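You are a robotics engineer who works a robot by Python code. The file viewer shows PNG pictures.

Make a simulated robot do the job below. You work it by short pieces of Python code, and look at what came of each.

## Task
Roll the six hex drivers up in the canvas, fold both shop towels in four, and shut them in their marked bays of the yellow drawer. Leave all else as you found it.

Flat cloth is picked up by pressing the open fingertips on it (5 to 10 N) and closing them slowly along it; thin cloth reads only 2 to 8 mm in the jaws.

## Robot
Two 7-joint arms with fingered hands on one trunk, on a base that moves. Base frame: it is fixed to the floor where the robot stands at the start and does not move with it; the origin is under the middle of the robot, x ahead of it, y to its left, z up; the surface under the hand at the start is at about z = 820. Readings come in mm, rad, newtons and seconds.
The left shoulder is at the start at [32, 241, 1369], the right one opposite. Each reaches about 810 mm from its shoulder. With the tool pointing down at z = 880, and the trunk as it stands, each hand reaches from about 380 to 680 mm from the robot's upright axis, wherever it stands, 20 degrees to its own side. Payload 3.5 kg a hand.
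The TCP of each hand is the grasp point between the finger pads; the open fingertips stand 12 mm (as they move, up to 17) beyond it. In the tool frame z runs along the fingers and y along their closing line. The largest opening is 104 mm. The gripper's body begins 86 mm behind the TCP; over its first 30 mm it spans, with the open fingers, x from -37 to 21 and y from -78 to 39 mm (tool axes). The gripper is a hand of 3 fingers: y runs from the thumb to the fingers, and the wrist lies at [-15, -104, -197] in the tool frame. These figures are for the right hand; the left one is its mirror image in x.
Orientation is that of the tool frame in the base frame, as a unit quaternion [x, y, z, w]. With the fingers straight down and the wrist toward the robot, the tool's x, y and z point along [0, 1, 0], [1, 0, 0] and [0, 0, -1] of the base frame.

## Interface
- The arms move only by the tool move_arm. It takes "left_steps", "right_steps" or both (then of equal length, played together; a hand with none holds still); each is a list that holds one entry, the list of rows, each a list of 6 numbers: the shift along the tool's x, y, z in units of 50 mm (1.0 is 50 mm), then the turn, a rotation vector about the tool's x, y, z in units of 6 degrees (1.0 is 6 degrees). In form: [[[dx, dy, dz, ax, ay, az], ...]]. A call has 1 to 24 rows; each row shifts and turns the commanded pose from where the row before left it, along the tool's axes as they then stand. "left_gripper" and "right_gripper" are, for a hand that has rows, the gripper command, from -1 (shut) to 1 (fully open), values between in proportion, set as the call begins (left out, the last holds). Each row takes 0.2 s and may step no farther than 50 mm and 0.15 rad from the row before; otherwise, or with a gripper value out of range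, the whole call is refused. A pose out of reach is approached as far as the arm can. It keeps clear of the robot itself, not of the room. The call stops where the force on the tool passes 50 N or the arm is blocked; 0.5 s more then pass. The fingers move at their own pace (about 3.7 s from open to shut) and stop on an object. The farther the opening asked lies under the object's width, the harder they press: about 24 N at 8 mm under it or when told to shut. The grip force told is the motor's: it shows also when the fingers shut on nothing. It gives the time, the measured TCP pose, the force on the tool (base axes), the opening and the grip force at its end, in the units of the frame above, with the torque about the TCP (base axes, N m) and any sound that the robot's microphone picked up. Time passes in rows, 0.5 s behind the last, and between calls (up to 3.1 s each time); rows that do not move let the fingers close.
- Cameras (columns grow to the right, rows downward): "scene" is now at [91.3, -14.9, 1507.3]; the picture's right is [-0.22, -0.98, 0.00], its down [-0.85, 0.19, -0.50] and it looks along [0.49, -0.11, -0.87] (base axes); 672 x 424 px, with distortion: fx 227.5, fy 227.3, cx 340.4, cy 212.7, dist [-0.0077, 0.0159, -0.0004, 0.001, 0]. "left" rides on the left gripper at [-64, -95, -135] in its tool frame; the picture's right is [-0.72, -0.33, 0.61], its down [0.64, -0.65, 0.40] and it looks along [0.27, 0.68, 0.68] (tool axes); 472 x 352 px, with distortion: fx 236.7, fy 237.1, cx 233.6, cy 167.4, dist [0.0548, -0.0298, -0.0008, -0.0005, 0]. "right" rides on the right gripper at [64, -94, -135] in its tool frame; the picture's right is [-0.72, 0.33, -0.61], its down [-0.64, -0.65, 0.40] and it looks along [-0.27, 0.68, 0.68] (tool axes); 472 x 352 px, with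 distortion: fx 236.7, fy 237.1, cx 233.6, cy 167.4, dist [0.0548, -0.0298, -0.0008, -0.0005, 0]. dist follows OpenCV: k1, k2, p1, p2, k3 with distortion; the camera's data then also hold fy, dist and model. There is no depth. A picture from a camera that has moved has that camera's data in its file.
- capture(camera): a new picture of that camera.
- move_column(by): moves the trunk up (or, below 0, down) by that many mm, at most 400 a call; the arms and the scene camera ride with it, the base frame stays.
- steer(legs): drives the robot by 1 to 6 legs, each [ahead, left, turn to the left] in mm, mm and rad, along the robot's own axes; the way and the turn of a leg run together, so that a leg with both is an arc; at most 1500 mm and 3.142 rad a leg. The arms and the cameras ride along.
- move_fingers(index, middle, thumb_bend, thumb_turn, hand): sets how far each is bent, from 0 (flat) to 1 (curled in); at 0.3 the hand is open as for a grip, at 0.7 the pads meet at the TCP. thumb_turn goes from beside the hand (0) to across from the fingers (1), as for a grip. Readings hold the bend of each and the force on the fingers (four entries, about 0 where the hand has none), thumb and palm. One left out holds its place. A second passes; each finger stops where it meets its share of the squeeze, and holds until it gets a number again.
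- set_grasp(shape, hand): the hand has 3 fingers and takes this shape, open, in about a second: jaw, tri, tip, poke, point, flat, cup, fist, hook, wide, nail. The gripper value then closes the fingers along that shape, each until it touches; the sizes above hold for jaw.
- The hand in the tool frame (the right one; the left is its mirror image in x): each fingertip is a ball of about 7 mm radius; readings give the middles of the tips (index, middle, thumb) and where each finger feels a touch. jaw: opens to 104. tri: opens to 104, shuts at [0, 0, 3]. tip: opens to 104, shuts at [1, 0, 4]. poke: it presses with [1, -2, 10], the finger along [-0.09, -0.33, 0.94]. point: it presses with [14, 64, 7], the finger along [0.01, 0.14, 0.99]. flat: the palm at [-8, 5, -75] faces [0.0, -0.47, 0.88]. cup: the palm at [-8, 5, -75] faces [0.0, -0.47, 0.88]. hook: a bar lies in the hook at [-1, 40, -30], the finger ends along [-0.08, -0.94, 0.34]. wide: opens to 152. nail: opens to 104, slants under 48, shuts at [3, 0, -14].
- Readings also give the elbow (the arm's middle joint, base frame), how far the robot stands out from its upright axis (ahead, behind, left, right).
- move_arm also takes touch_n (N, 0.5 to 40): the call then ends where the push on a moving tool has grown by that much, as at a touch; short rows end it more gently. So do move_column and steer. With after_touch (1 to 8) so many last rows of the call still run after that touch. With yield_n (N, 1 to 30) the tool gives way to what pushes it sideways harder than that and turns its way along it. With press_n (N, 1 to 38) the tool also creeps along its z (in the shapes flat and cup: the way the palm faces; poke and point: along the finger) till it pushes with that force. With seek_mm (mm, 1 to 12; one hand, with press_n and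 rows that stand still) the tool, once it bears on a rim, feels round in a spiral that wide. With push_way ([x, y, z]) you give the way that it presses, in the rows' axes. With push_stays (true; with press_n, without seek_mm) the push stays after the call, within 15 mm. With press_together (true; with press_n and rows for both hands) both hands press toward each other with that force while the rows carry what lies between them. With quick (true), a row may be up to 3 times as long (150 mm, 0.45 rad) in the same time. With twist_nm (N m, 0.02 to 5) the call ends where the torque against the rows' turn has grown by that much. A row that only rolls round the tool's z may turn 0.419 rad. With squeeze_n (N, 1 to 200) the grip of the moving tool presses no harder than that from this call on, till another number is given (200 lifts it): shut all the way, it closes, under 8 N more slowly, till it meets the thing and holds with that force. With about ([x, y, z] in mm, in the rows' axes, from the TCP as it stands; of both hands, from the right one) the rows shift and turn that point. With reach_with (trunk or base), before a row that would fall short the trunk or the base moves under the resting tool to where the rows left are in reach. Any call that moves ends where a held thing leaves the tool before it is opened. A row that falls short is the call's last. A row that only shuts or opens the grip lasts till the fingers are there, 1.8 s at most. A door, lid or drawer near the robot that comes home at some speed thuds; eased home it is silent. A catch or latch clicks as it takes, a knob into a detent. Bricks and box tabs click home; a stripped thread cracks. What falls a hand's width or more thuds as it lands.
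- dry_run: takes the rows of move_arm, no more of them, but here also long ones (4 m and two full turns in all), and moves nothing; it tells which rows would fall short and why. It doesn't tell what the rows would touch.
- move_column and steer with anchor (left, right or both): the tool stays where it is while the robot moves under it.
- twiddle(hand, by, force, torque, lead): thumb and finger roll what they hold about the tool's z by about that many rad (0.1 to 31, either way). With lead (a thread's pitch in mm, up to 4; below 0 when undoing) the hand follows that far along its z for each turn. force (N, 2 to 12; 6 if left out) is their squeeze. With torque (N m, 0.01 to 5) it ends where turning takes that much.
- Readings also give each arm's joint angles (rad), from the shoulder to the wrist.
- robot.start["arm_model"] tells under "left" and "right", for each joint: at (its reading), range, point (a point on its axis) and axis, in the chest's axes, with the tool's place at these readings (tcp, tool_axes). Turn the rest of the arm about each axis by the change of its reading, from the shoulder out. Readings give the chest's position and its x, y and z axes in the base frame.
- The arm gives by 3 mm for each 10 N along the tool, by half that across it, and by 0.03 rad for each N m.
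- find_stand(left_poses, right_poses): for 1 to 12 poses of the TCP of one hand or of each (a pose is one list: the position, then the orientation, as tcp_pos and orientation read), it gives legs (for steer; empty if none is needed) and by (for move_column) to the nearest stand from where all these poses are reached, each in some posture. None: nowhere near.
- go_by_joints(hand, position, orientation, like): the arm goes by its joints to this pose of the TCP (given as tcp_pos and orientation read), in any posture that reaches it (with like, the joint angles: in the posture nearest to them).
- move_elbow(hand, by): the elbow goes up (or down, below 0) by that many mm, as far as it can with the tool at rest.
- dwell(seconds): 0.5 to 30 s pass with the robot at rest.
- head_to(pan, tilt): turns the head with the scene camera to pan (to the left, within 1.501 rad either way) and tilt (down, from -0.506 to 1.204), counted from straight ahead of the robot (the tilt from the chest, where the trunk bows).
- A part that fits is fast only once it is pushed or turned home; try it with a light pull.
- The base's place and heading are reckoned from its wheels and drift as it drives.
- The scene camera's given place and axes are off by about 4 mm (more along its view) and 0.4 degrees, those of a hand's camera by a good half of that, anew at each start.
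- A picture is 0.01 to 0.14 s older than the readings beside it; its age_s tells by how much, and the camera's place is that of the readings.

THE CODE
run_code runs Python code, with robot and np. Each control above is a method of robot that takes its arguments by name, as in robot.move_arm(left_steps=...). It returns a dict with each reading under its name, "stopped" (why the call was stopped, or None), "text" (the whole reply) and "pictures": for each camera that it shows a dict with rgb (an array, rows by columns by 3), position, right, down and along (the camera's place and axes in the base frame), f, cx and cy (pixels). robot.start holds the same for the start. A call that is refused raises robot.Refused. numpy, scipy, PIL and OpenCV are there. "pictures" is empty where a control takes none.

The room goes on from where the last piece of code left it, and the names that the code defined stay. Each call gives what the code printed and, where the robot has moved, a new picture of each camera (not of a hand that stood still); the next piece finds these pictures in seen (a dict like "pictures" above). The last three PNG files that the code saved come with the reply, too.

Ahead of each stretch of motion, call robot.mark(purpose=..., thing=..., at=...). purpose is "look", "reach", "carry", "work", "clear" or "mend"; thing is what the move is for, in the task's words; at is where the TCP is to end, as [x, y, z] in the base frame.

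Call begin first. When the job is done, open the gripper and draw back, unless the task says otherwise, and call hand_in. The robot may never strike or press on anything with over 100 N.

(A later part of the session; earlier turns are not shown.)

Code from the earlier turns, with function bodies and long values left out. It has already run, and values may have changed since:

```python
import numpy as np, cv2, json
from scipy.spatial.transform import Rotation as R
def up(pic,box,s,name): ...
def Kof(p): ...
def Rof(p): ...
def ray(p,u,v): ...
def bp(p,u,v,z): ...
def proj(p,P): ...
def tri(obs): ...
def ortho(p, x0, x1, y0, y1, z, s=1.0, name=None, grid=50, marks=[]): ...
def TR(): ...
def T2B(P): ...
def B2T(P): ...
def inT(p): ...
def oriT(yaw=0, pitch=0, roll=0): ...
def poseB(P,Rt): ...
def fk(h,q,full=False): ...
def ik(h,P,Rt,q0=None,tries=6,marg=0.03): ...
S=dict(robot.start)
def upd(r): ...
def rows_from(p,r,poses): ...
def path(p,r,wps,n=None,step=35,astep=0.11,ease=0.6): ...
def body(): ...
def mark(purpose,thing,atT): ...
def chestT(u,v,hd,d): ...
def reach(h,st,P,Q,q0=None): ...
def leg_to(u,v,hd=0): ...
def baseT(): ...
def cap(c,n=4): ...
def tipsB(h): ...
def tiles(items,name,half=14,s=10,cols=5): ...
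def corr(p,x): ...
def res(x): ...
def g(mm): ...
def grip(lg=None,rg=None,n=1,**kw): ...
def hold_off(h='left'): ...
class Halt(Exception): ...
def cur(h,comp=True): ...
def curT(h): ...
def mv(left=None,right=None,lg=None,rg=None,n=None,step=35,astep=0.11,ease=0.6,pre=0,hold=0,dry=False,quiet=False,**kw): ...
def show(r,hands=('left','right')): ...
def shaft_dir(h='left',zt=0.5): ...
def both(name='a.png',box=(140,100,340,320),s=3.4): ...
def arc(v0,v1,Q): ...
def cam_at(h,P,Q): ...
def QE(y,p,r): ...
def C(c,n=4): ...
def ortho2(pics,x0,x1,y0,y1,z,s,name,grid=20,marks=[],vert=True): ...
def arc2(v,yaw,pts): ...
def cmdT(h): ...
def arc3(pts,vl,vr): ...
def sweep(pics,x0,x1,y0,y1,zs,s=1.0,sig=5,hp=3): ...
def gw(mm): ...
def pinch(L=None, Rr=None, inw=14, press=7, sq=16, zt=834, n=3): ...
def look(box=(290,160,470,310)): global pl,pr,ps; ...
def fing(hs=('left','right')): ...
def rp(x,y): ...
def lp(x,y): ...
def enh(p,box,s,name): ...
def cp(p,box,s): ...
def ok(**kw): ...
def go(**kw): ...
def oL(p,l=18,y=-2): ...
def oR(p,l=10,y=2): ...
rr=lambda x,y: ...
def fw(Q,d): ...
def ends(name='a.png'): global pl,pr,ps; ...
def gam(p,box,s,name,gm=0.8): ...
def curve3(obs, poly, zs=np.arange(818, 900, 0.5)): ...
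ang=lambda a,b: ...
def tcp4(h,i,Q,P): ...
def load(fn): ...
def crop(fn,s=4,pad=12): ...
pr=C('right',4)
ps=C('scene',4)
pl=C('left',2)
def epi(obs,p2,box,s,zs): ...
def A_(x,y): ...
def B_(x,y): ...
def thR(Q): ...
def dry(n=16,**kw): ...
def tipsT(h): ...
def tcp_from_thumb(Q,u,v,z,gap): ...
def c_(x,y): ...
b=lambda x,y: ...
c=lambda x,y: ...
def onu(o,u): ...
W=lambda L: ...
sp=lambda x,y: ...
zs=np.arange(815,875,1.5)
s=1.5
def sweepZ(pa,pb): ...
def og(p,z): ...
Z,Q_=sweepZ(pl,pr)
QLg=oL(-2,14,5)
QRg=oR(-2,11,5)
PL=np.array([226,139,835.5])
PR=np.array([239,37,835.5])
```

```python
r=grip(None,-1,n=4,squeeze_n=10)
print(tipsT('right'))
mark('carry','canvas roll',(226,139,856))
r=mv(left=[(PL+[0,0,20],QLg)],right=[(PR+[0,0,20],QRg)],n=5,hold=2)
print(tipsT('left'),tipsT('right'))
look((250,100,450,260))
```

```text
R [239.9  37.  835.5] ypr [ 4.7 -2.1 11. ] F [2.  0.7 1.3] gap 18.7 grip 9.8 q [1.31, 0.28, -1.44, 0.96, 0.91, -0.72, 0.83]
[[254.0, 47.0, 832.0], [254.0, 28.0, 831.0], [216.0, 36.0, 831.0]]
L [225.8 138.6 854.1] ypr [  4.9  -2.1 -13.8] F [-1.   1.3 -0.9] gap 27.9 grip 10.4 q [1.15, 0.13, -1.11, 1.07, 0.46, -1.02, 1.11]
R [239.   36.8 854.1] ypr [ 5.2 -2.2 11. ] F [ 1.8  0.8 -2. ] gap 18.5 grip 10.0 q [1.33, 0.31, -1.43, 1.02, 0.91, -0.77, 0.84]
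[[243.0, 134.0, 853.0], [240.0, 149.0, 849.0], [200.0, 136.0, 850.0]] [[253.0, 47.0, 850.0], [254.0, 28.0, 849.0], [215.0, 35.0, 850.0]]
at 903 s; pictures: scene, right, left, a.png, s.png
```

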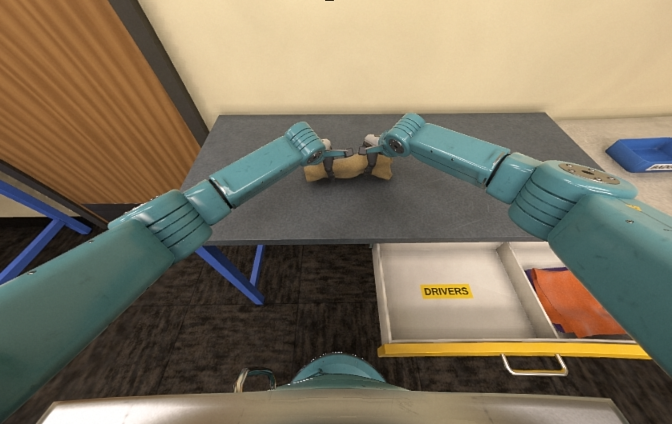

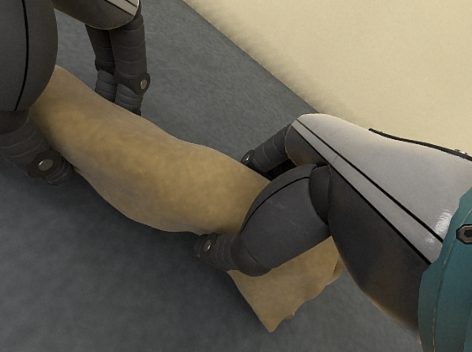

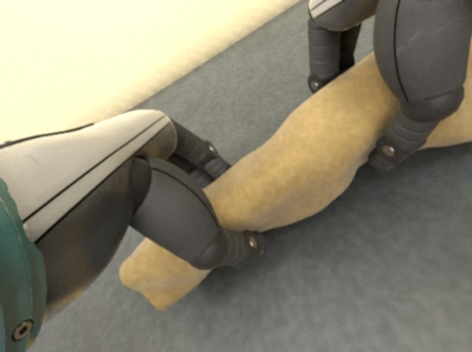

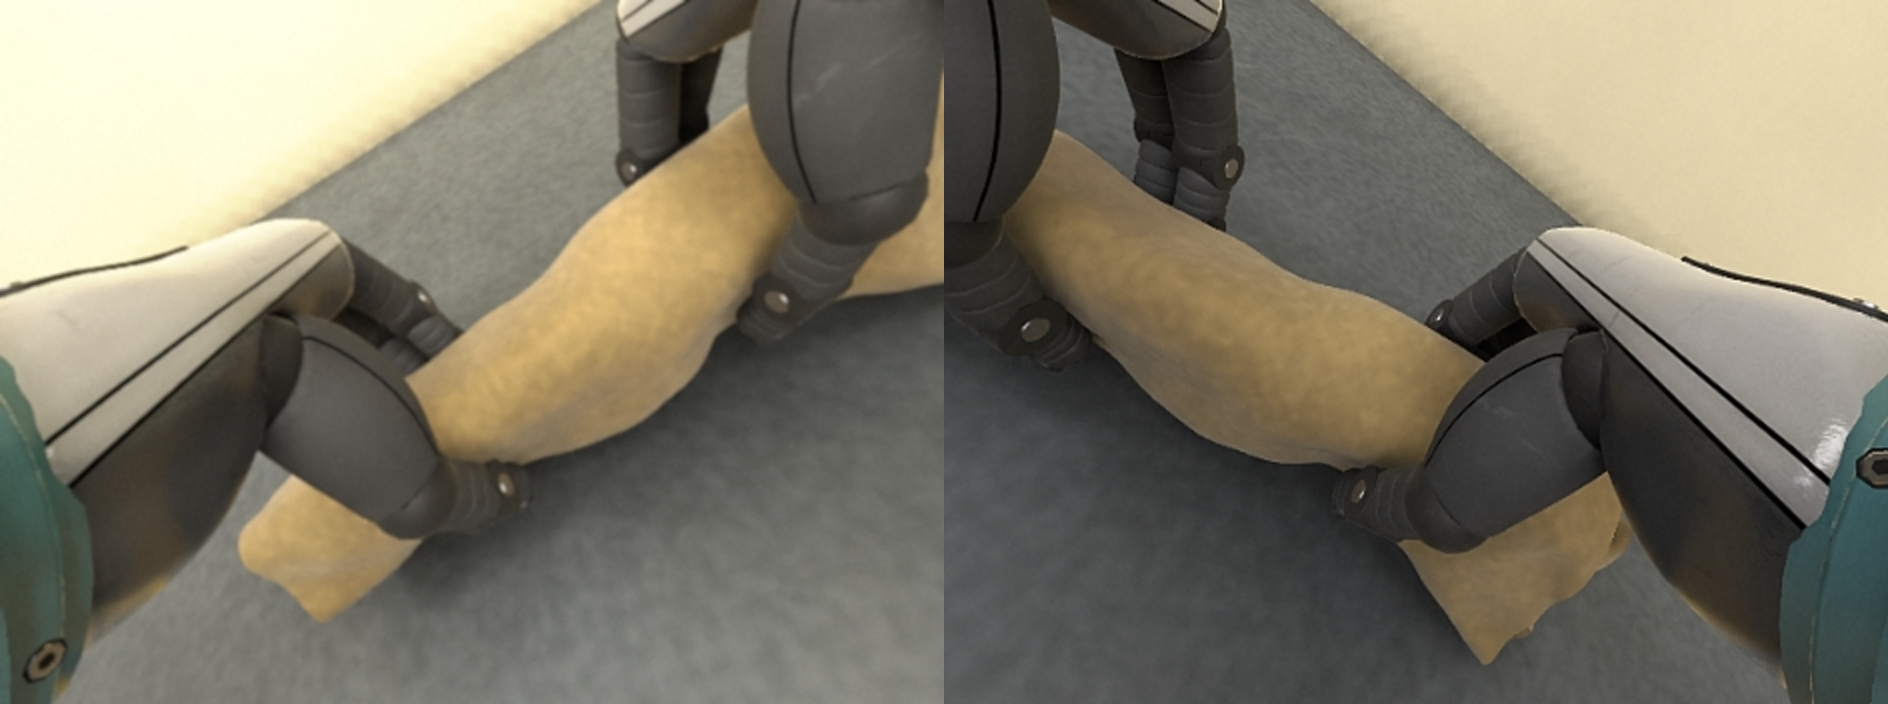

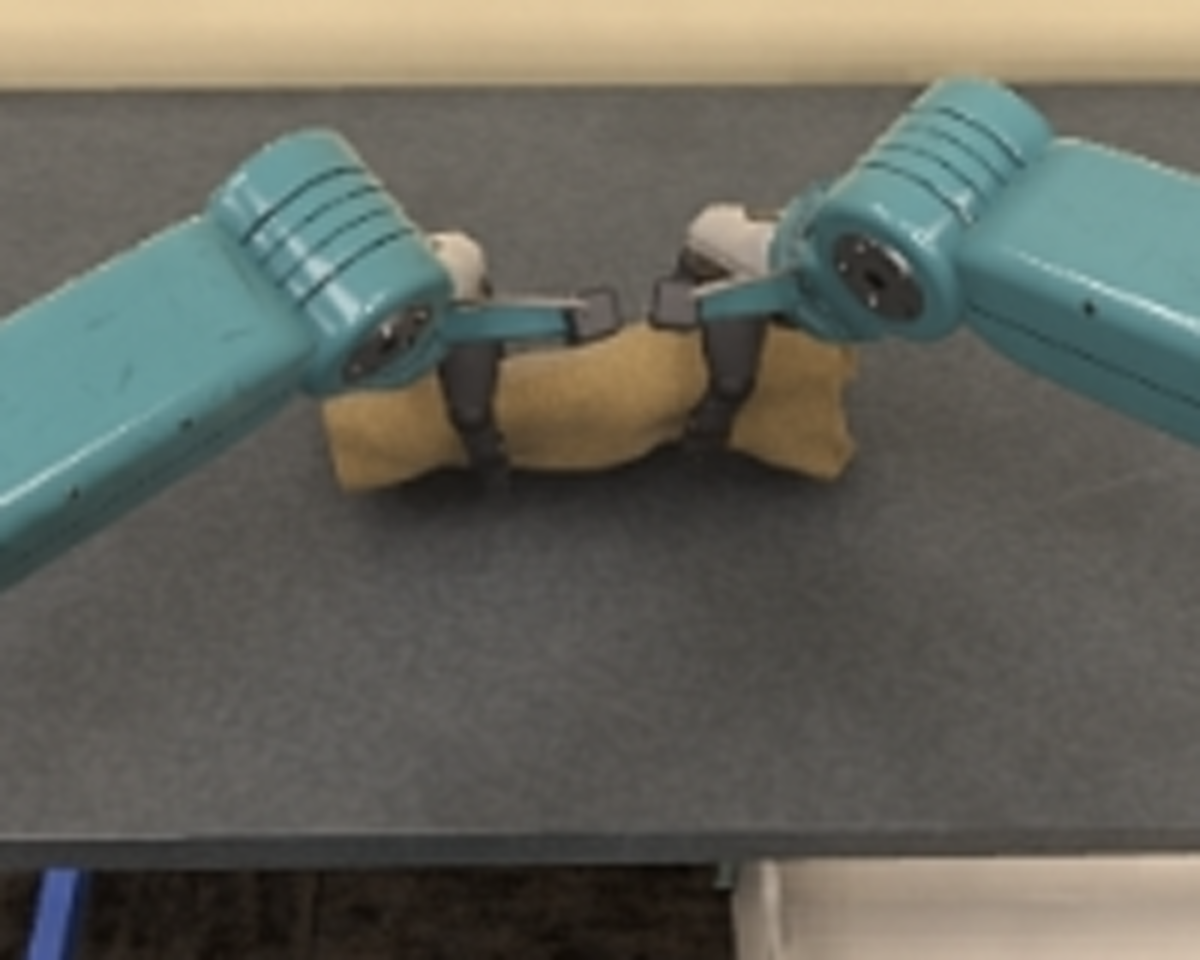

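```python
M0=(PL+PR)/2
def pair(M,psi=0,pit=0):
    Rz=R.from_euler('z',psi,degrees=True)*R.from_euler('y',pit,degrees=True)
    return (np.array(M)+Rz.apply(PL-M0),Rz*QLg),(np.array(M)+Rz.apply(PR-M0),Rz*QRg)
def PW(L):
    ps_=[pair(*x) for x in L]; return dict(left=[p[0] for p in ps_],right=[p[1] for p in ps_])
mark('carry','canvas roll',(-95,-135,705))
go(**PW([((215,88,885),-1),((150,88,892),-4)]),n=8)
lg_=leg_to(-492,-140,0); print(lg_)
r=upd(robot.steer(legs=[lg_])); print(r['stopped'],baseT()); show(r,['left','right'])
look((200,120,460,360))
```

```text
L [147.3 139.2 892.7] ypr [  1.4  -2.4 -14. ] F [-1.6  0.7  0.2] gap 27.9 grip 10.4 q [1.08, 0.31, -1.13, 1.59, 0.44, -1.28, 1.23]
R [153.2  36.9 892. ] ypr [ 1.  -2.1 11. ] F [ 1.9  0.6 -1.5] gap 18.5 grip 10.3 q [1.32, 0.54, -1.44, 1.63, 0.68, -1.06, 1.26]
[-56.612018331604105, -271.8618629782883, 0.02339433326138929]
None (array([-496.1, -145.5]), np.float64(-0.19448097013848129))
L [  85.3 -126.4  892.4] ypr [  2.3  -2.2 -13.9] F [-1.9  0.6 -0.7] gap 27.9 grip 10.0 q [1.08, 0.31, -1.13, 1.59, 0.44, -1.28, 1.23]
R [  93.2 -228.9  892.1] ypr [ 2.1 -2.  11. ] F [ 2.1  0.5 -1.9] gap 18.5 grip 9.6 q [1.34, 0.54, -1.46, 1.62, 0.7, -1.05, 1.27]
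at 915 s; pictures: scene, right, left, a.png, s.png
```

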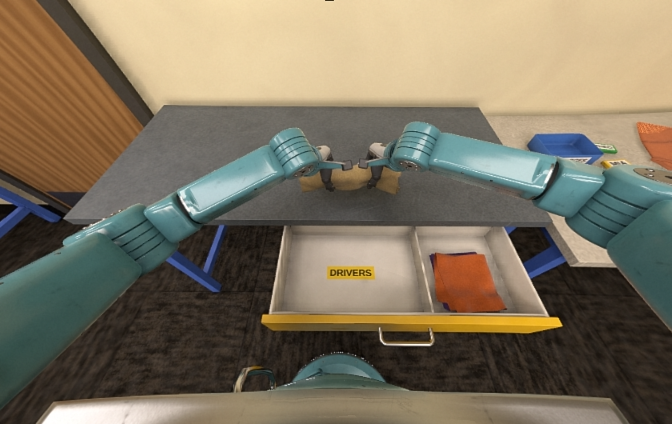

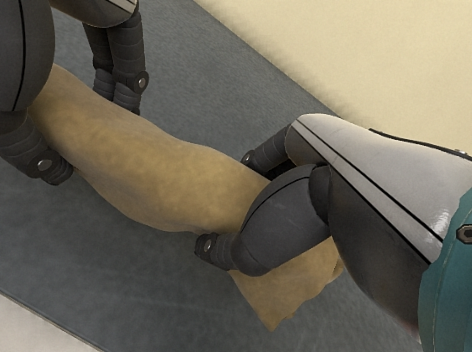

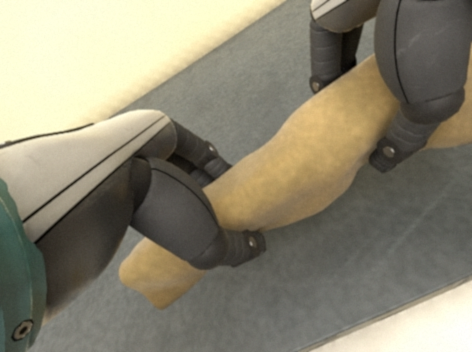

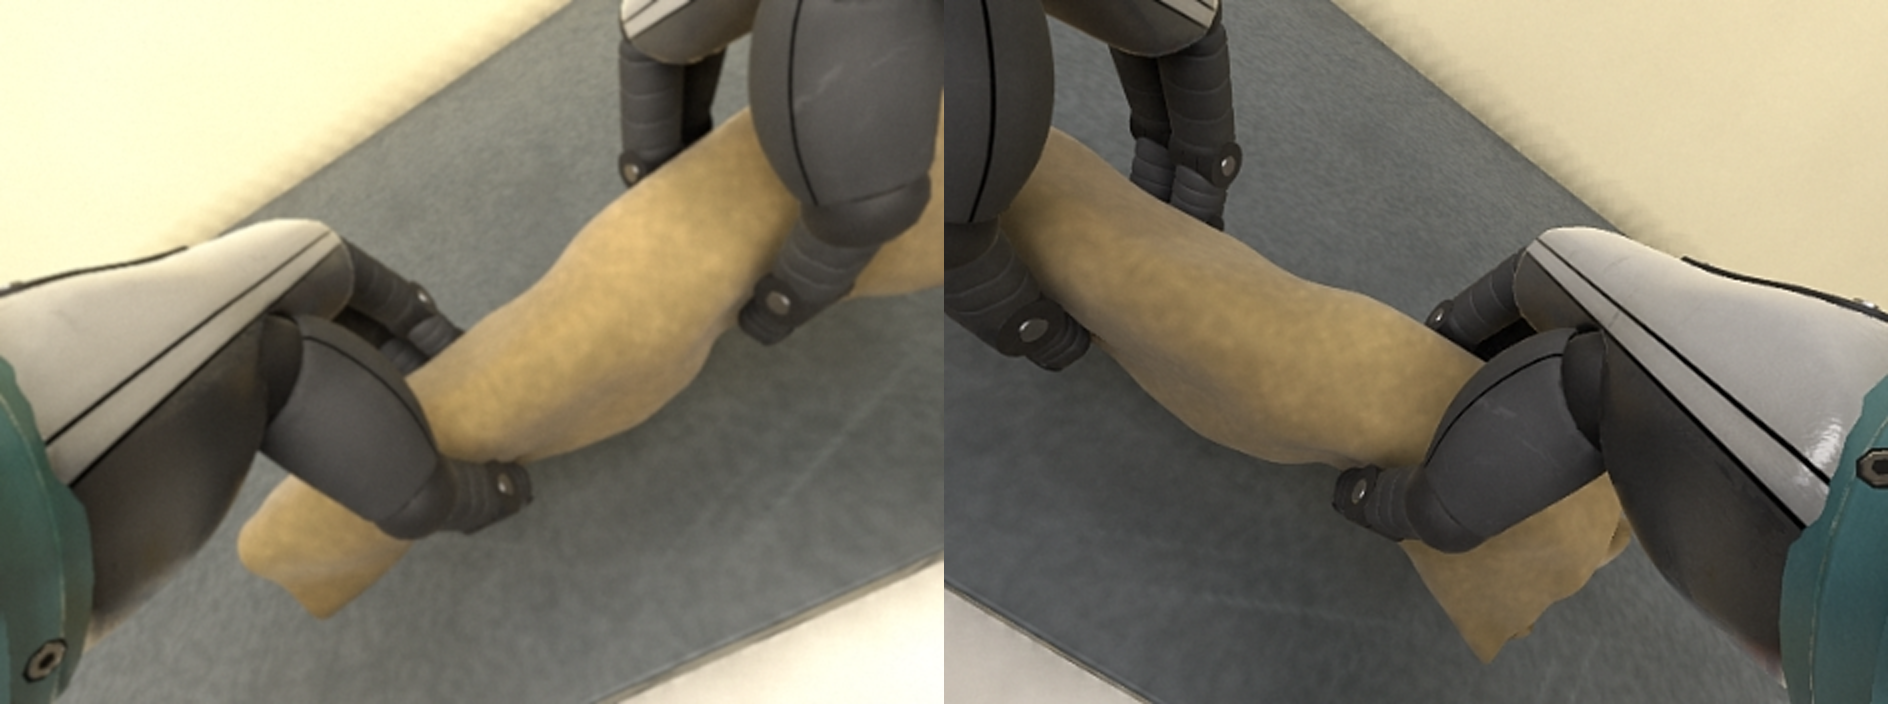

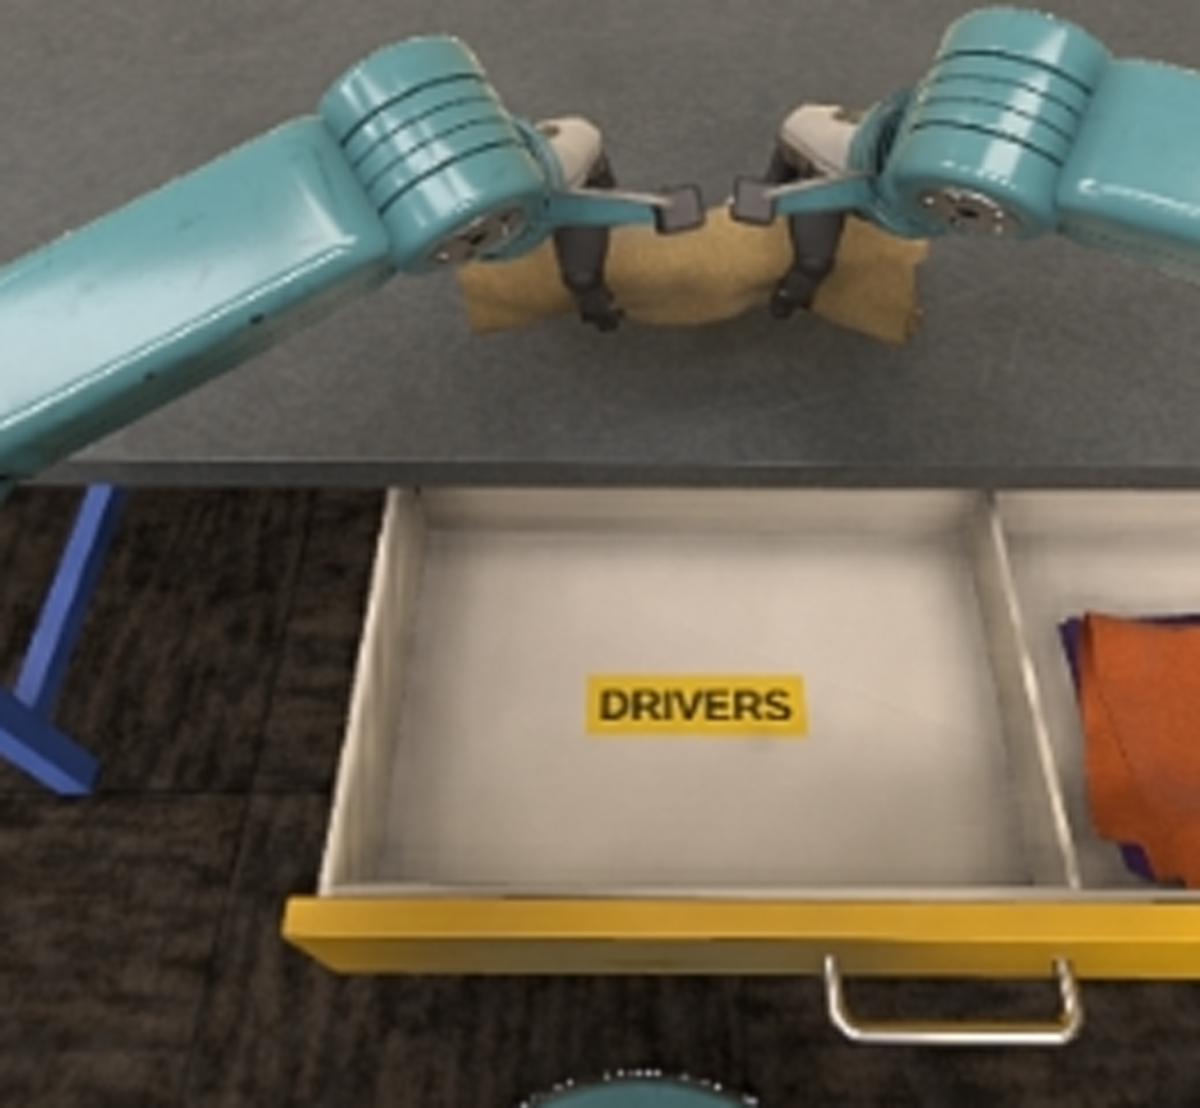

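```python
k=1200/260; sp=lambda x,y:(ps,200+x/k,120+y/k)
for nm,x,y,z in [('edge l',200,460,820.5),('edge r',1100,464,820.5),('lwall far',398,495,765),('lwall near',332,885,765),('front wall l',400,886,765),('front wall r',1000,888,765),('div far',995,520,741),('div near',1070,870,741),('floor back l',425,533,688),('floor back r',965,533,688),('panel l',290,900,778),('panel l f',285,935,778),('handle l',850,1035,731),('handle r',1065,1037,731),('roll l',465,275,905),('roll l',475,332,895),('roll r',922,315,895),('roll r',925,250,905)]:
    print(nm,np.round(bp(*sp(x,y),z),0))
print(S['left_fingertips'],S['right_fingertips'])
ortho2([ps],-240,40,-660,-360,703,3,'o.png')
```

```text
edge l [  6. 115. 820.]
edge r [   1. -421.  820.]
lwall far [ 16.   9. 765.]
lwall near [-221.   11.  765.]
front wall l [-221.  -24.  765.]
front wall r [-223. -332.  765.]
div far [  10. -382.  741.]
div near [-209. -379.  741.]
floor back l [ 32.   6. 688.]
floor back r [  31. -379.  688.]
panel l [-230.   27.  778.]
panel l f [-246.   26.  778.]
handle l [-285. -253.  731.]
handle r [-286. -361.  731.]
roll l [ 75. -48. 905.]
roll l [ 41. -56. 895.]
roll r [  53. -307.  895.]
roll r [  95. -313.  905.]
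[[-5.6, 16.9, 3.2], [10.3, 14.7, 3.7], [0.1, -26.9, 1.8]] [[7.6, 14.5, 6.1], [-11.3, 13.6, 3.3], [-0.1, -24.3, 3.2]]
at 915 s; pictures: o.png
```

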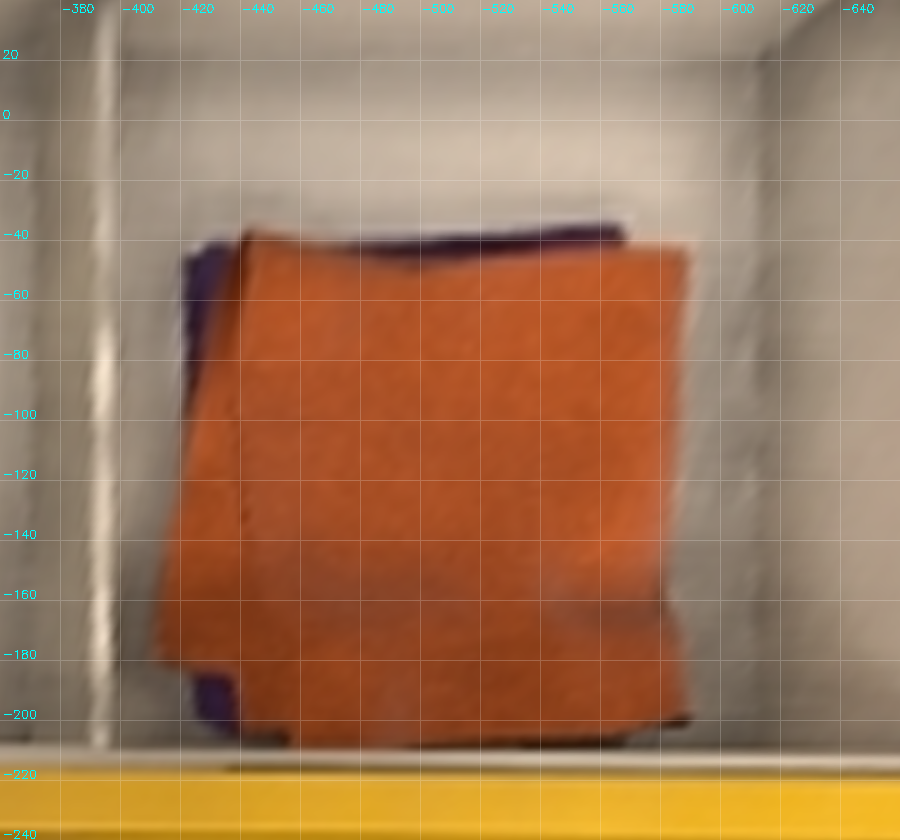

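```python
mark('carry','canvas roll',(-92,-133,704))
r=go(**PW([((-55,-182,886),-5),((-116,-184,835),-6),((-126,-184,752),-6),((-104,-184,716),-6)]),n=18)
look((230,150,470,350))
```

```text
L [-105.1 -132.5  715. ] ypr [ -0.9  -1.8 -14.1] F [-2.2  1.9 -1.2] gap 27.7 grip 9.9 q [0.65, 0.44, -1.45, 1.82, -0.1, -1.16, 1.62]
R [-102.3 -235.2  714.8] ypr [-1.1 -1.9 11. ] F [ 1.5  0.  -1.1] gap 18.5 grip 10.0 q [0.89, 0.64, -1.73, 1.93, -0.05, -1.15, 1.84]
at 920 s; pictures: scene, right, left, a.png, s.png
```

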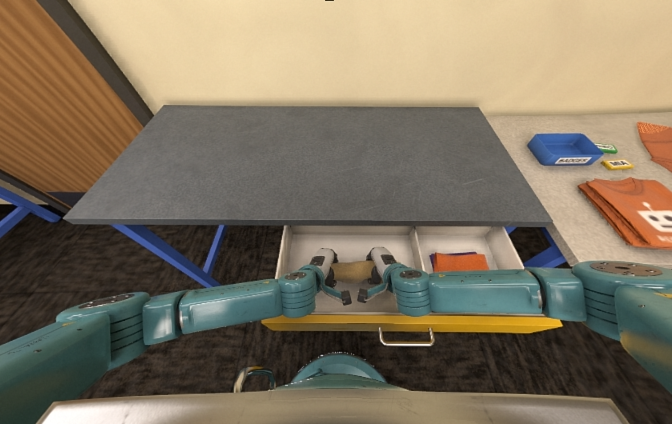

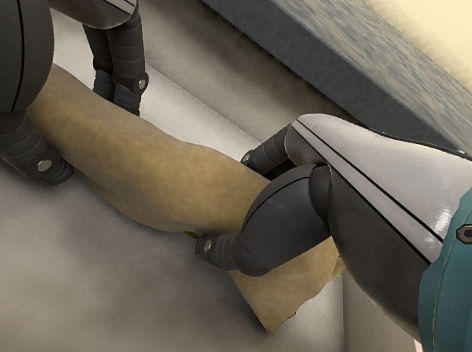

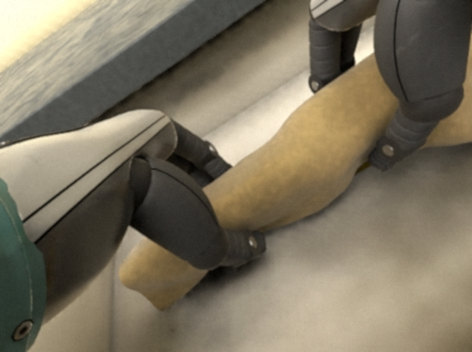

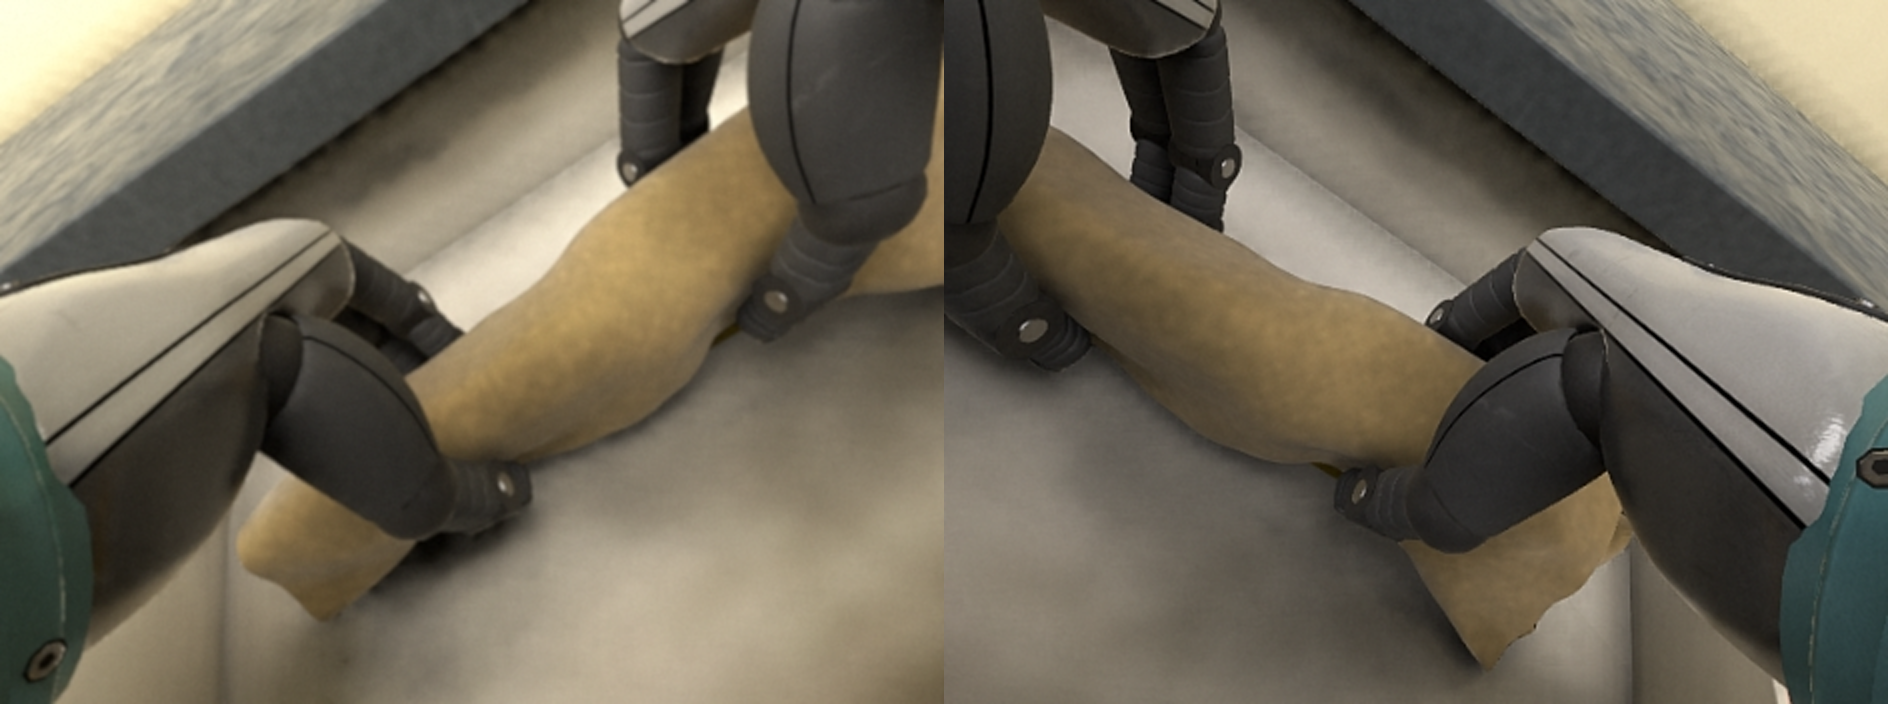

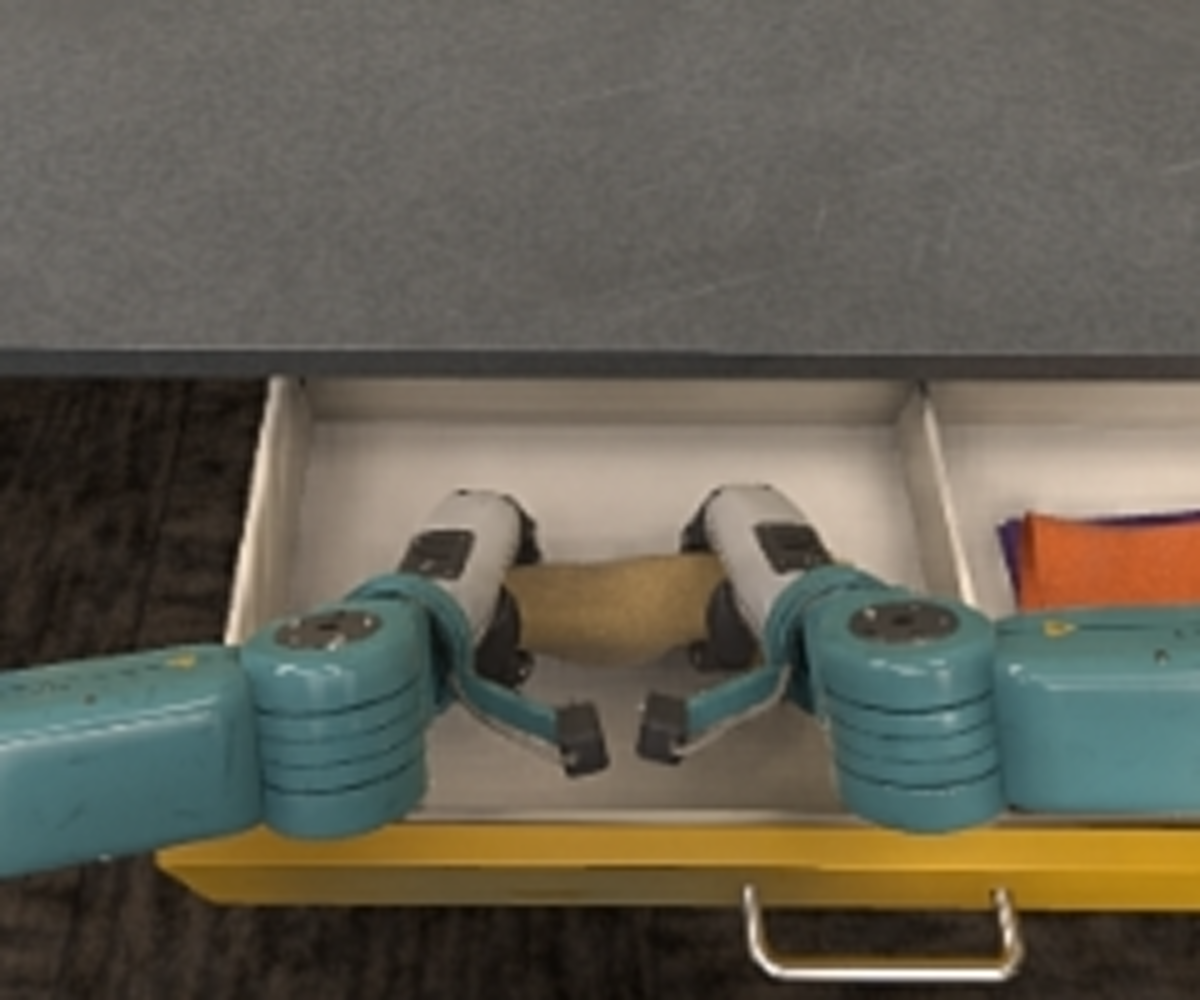

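```python
r=mv(**PW([((-93,-184,706),-6),((-89,-184,697),-6)]),n=6,ease=0,touch_n=4)
print(tipsT('left'),tipsT('right'))
```

```text
L [ -94.9 -132.8  708.3] ypr [ -0.8  -2.  -14. ] F [-1.8  0.5  0.4] gap 27.5 grip 10.0 q [0.66, 0.43, -1.44, 1.77, -0.1, -1.13, 1.61]
R [ -92.1 -235.6  708.5] ypr [-1.1 -1.9 11. ] F [ 1.3  0.7 -1.2] gap 18.7 grip 10.1 q [0.89, 0.63, -1.72, 1.88, -0.04, -1.11, 1.83]
  > stopped in row 5 (right hand): the force on the tool changed by as much as was asked; the commanded pose now lies on the row's line, as far along as the tool got
[[-79.0, -140.0, 708.0], [-82.0, -123.0, 703.0], [-120.0, -133.0, 706.0]] [[-77.0, -227.0, 704.0], [-79.0, -246.0, 704.0], [-116.0, -234.0, 705.0]]
at 921 s; pictures: scene, right, left
```

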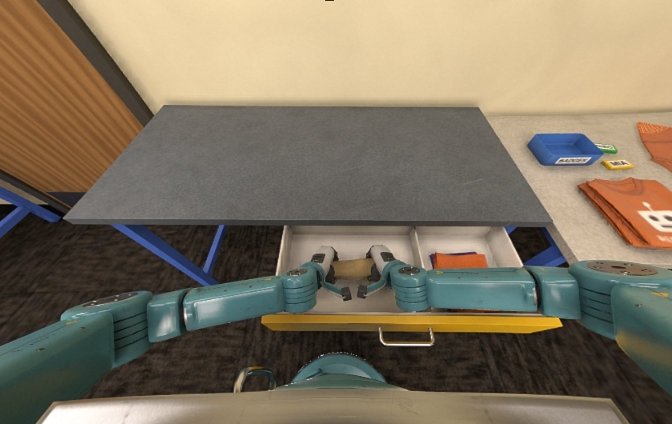

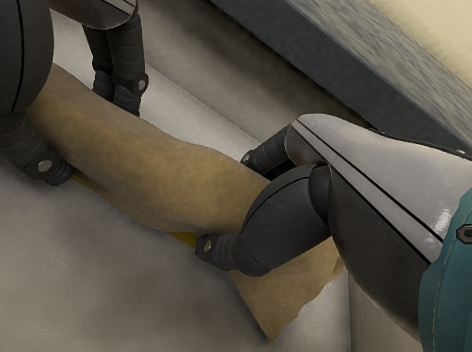

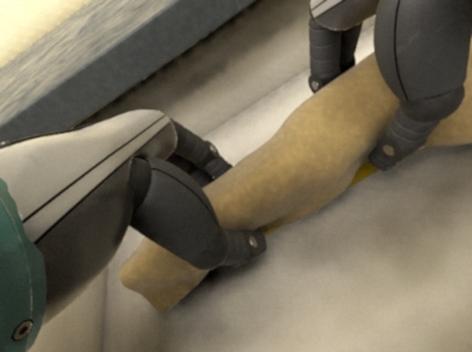

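```python
mark('clear','canvas roll',(-94,-133,860))
try: r=mv(**PW([((-93,-184,706.5),-6)]),n=2,hold=8,lg=gw(104),rg=gw(104))
except Halt as e: print('H',e)
look((230,150,470,350))
```

```text
L [ -93.6 -131.3  706.3] ypr [ -1.3  -2.2 -14.1] F [-1.1  0.6 -0.3] gap 105.0 grip 0.1 q [0.66, 0.43, -1.44, 1.76, -0.1, -1.11, 1.61]
R [ -92.2 -235.4  706.1] ypr [-0.8 -1.9 11. ] F [ 0.6  0.5 -0.7] gap 105.0 grip 0.0 q [0.88, 0.62, -1.72, 1.87, -0.05, -1.1, 1.83]
at 924 s; pictures: scene, right, left, a.png, s.png
```

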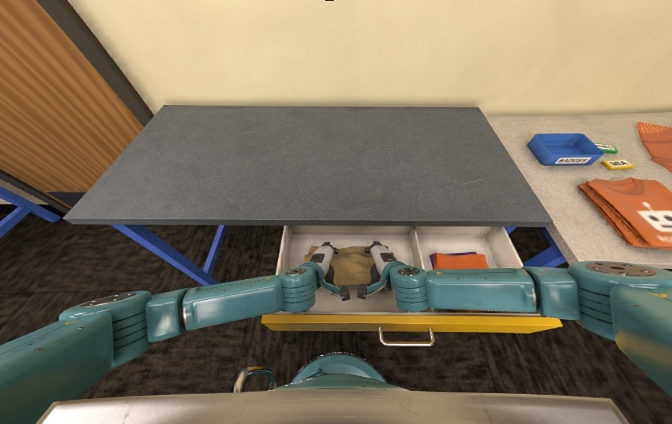

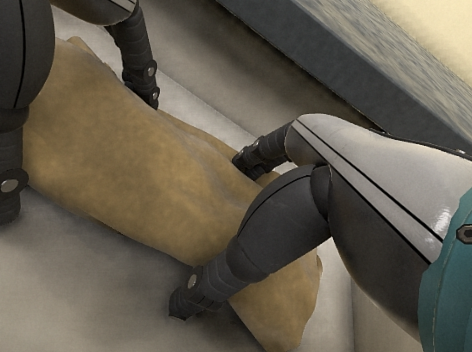

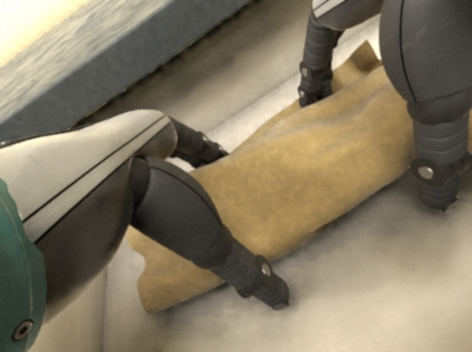

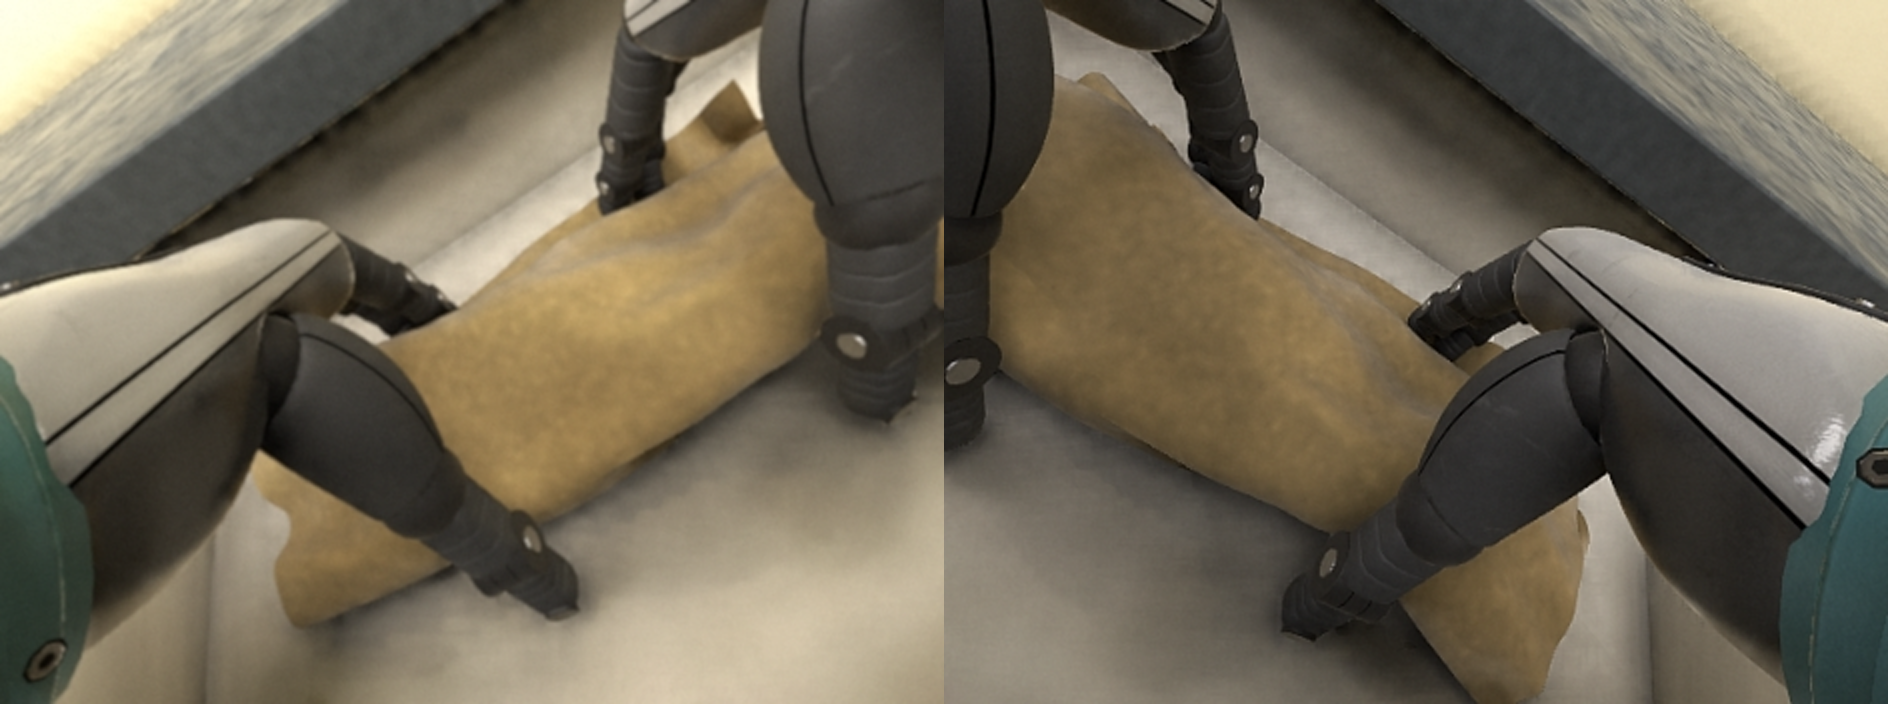

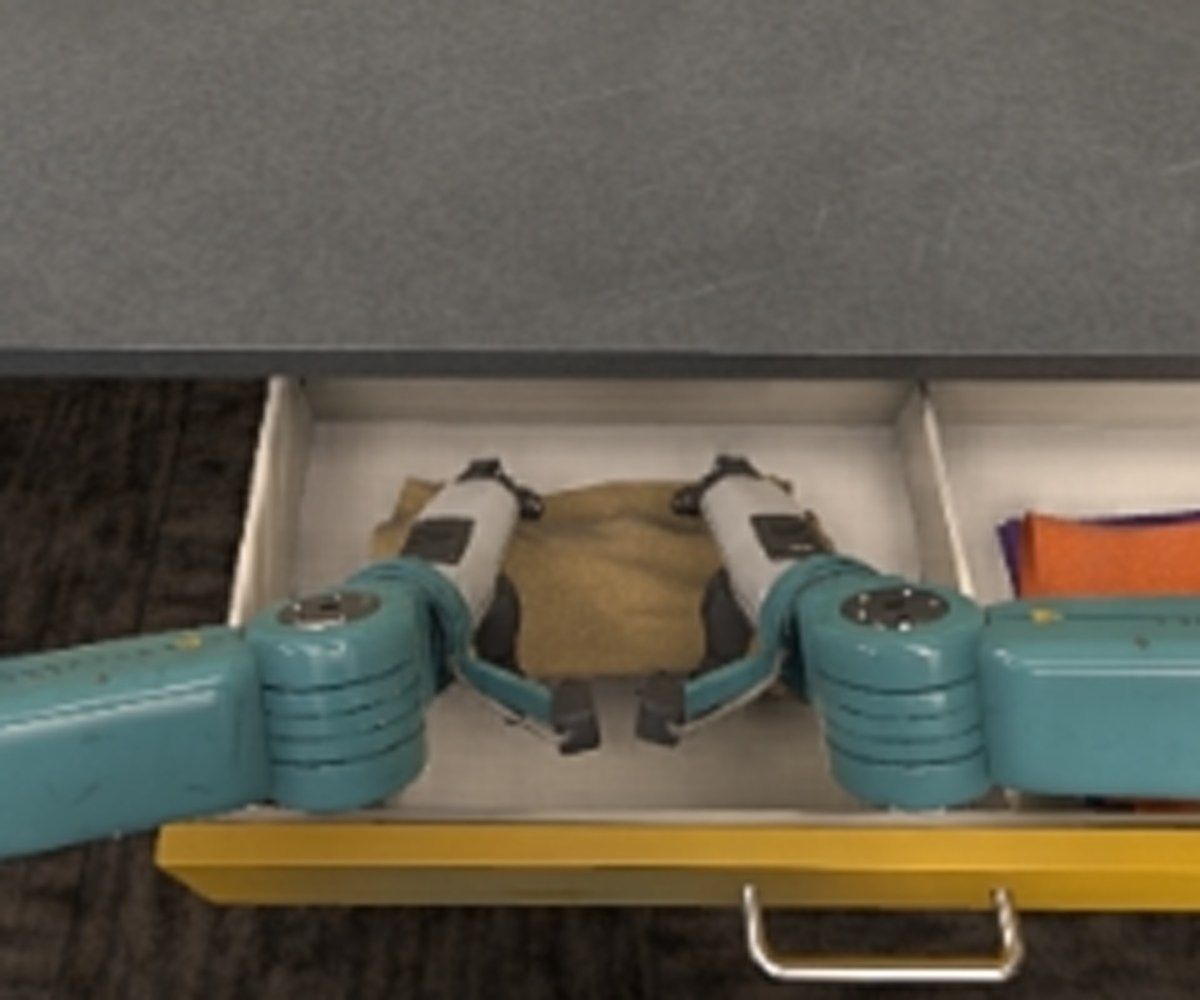

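```python
r=go(**PW([((-90,-184,745),-6),((-100,-184,830),-6)]),n=7,lg=gw(112),rg=gw(112))
look((230,150,470,350))
ortho2([pl,pr],-200,40,-380,20,712,2.6,'o.png')
```

```text
L [-101.8 -132.9  830.6] ypr [ -0.9  -2.2 -13.8] F [-0.7  0.1  0.3] gap 110.7 grip 0.1 q [0.78, 0.46, -1.35, 2.15, 0.09, -1.49, 1.51]
R [ -99.2 -234.8  829.7] ypr [-1.4 -2.1 11. ] F [ 0.   0.9 -0.8] gap 109.2 grip 0.0 q [1.05, 0.72, -1.62, 2.26, 0.18, -1.4, 1.74]
at 926 s; pictures: scene, right, left, a.png, s.png, o.png
```

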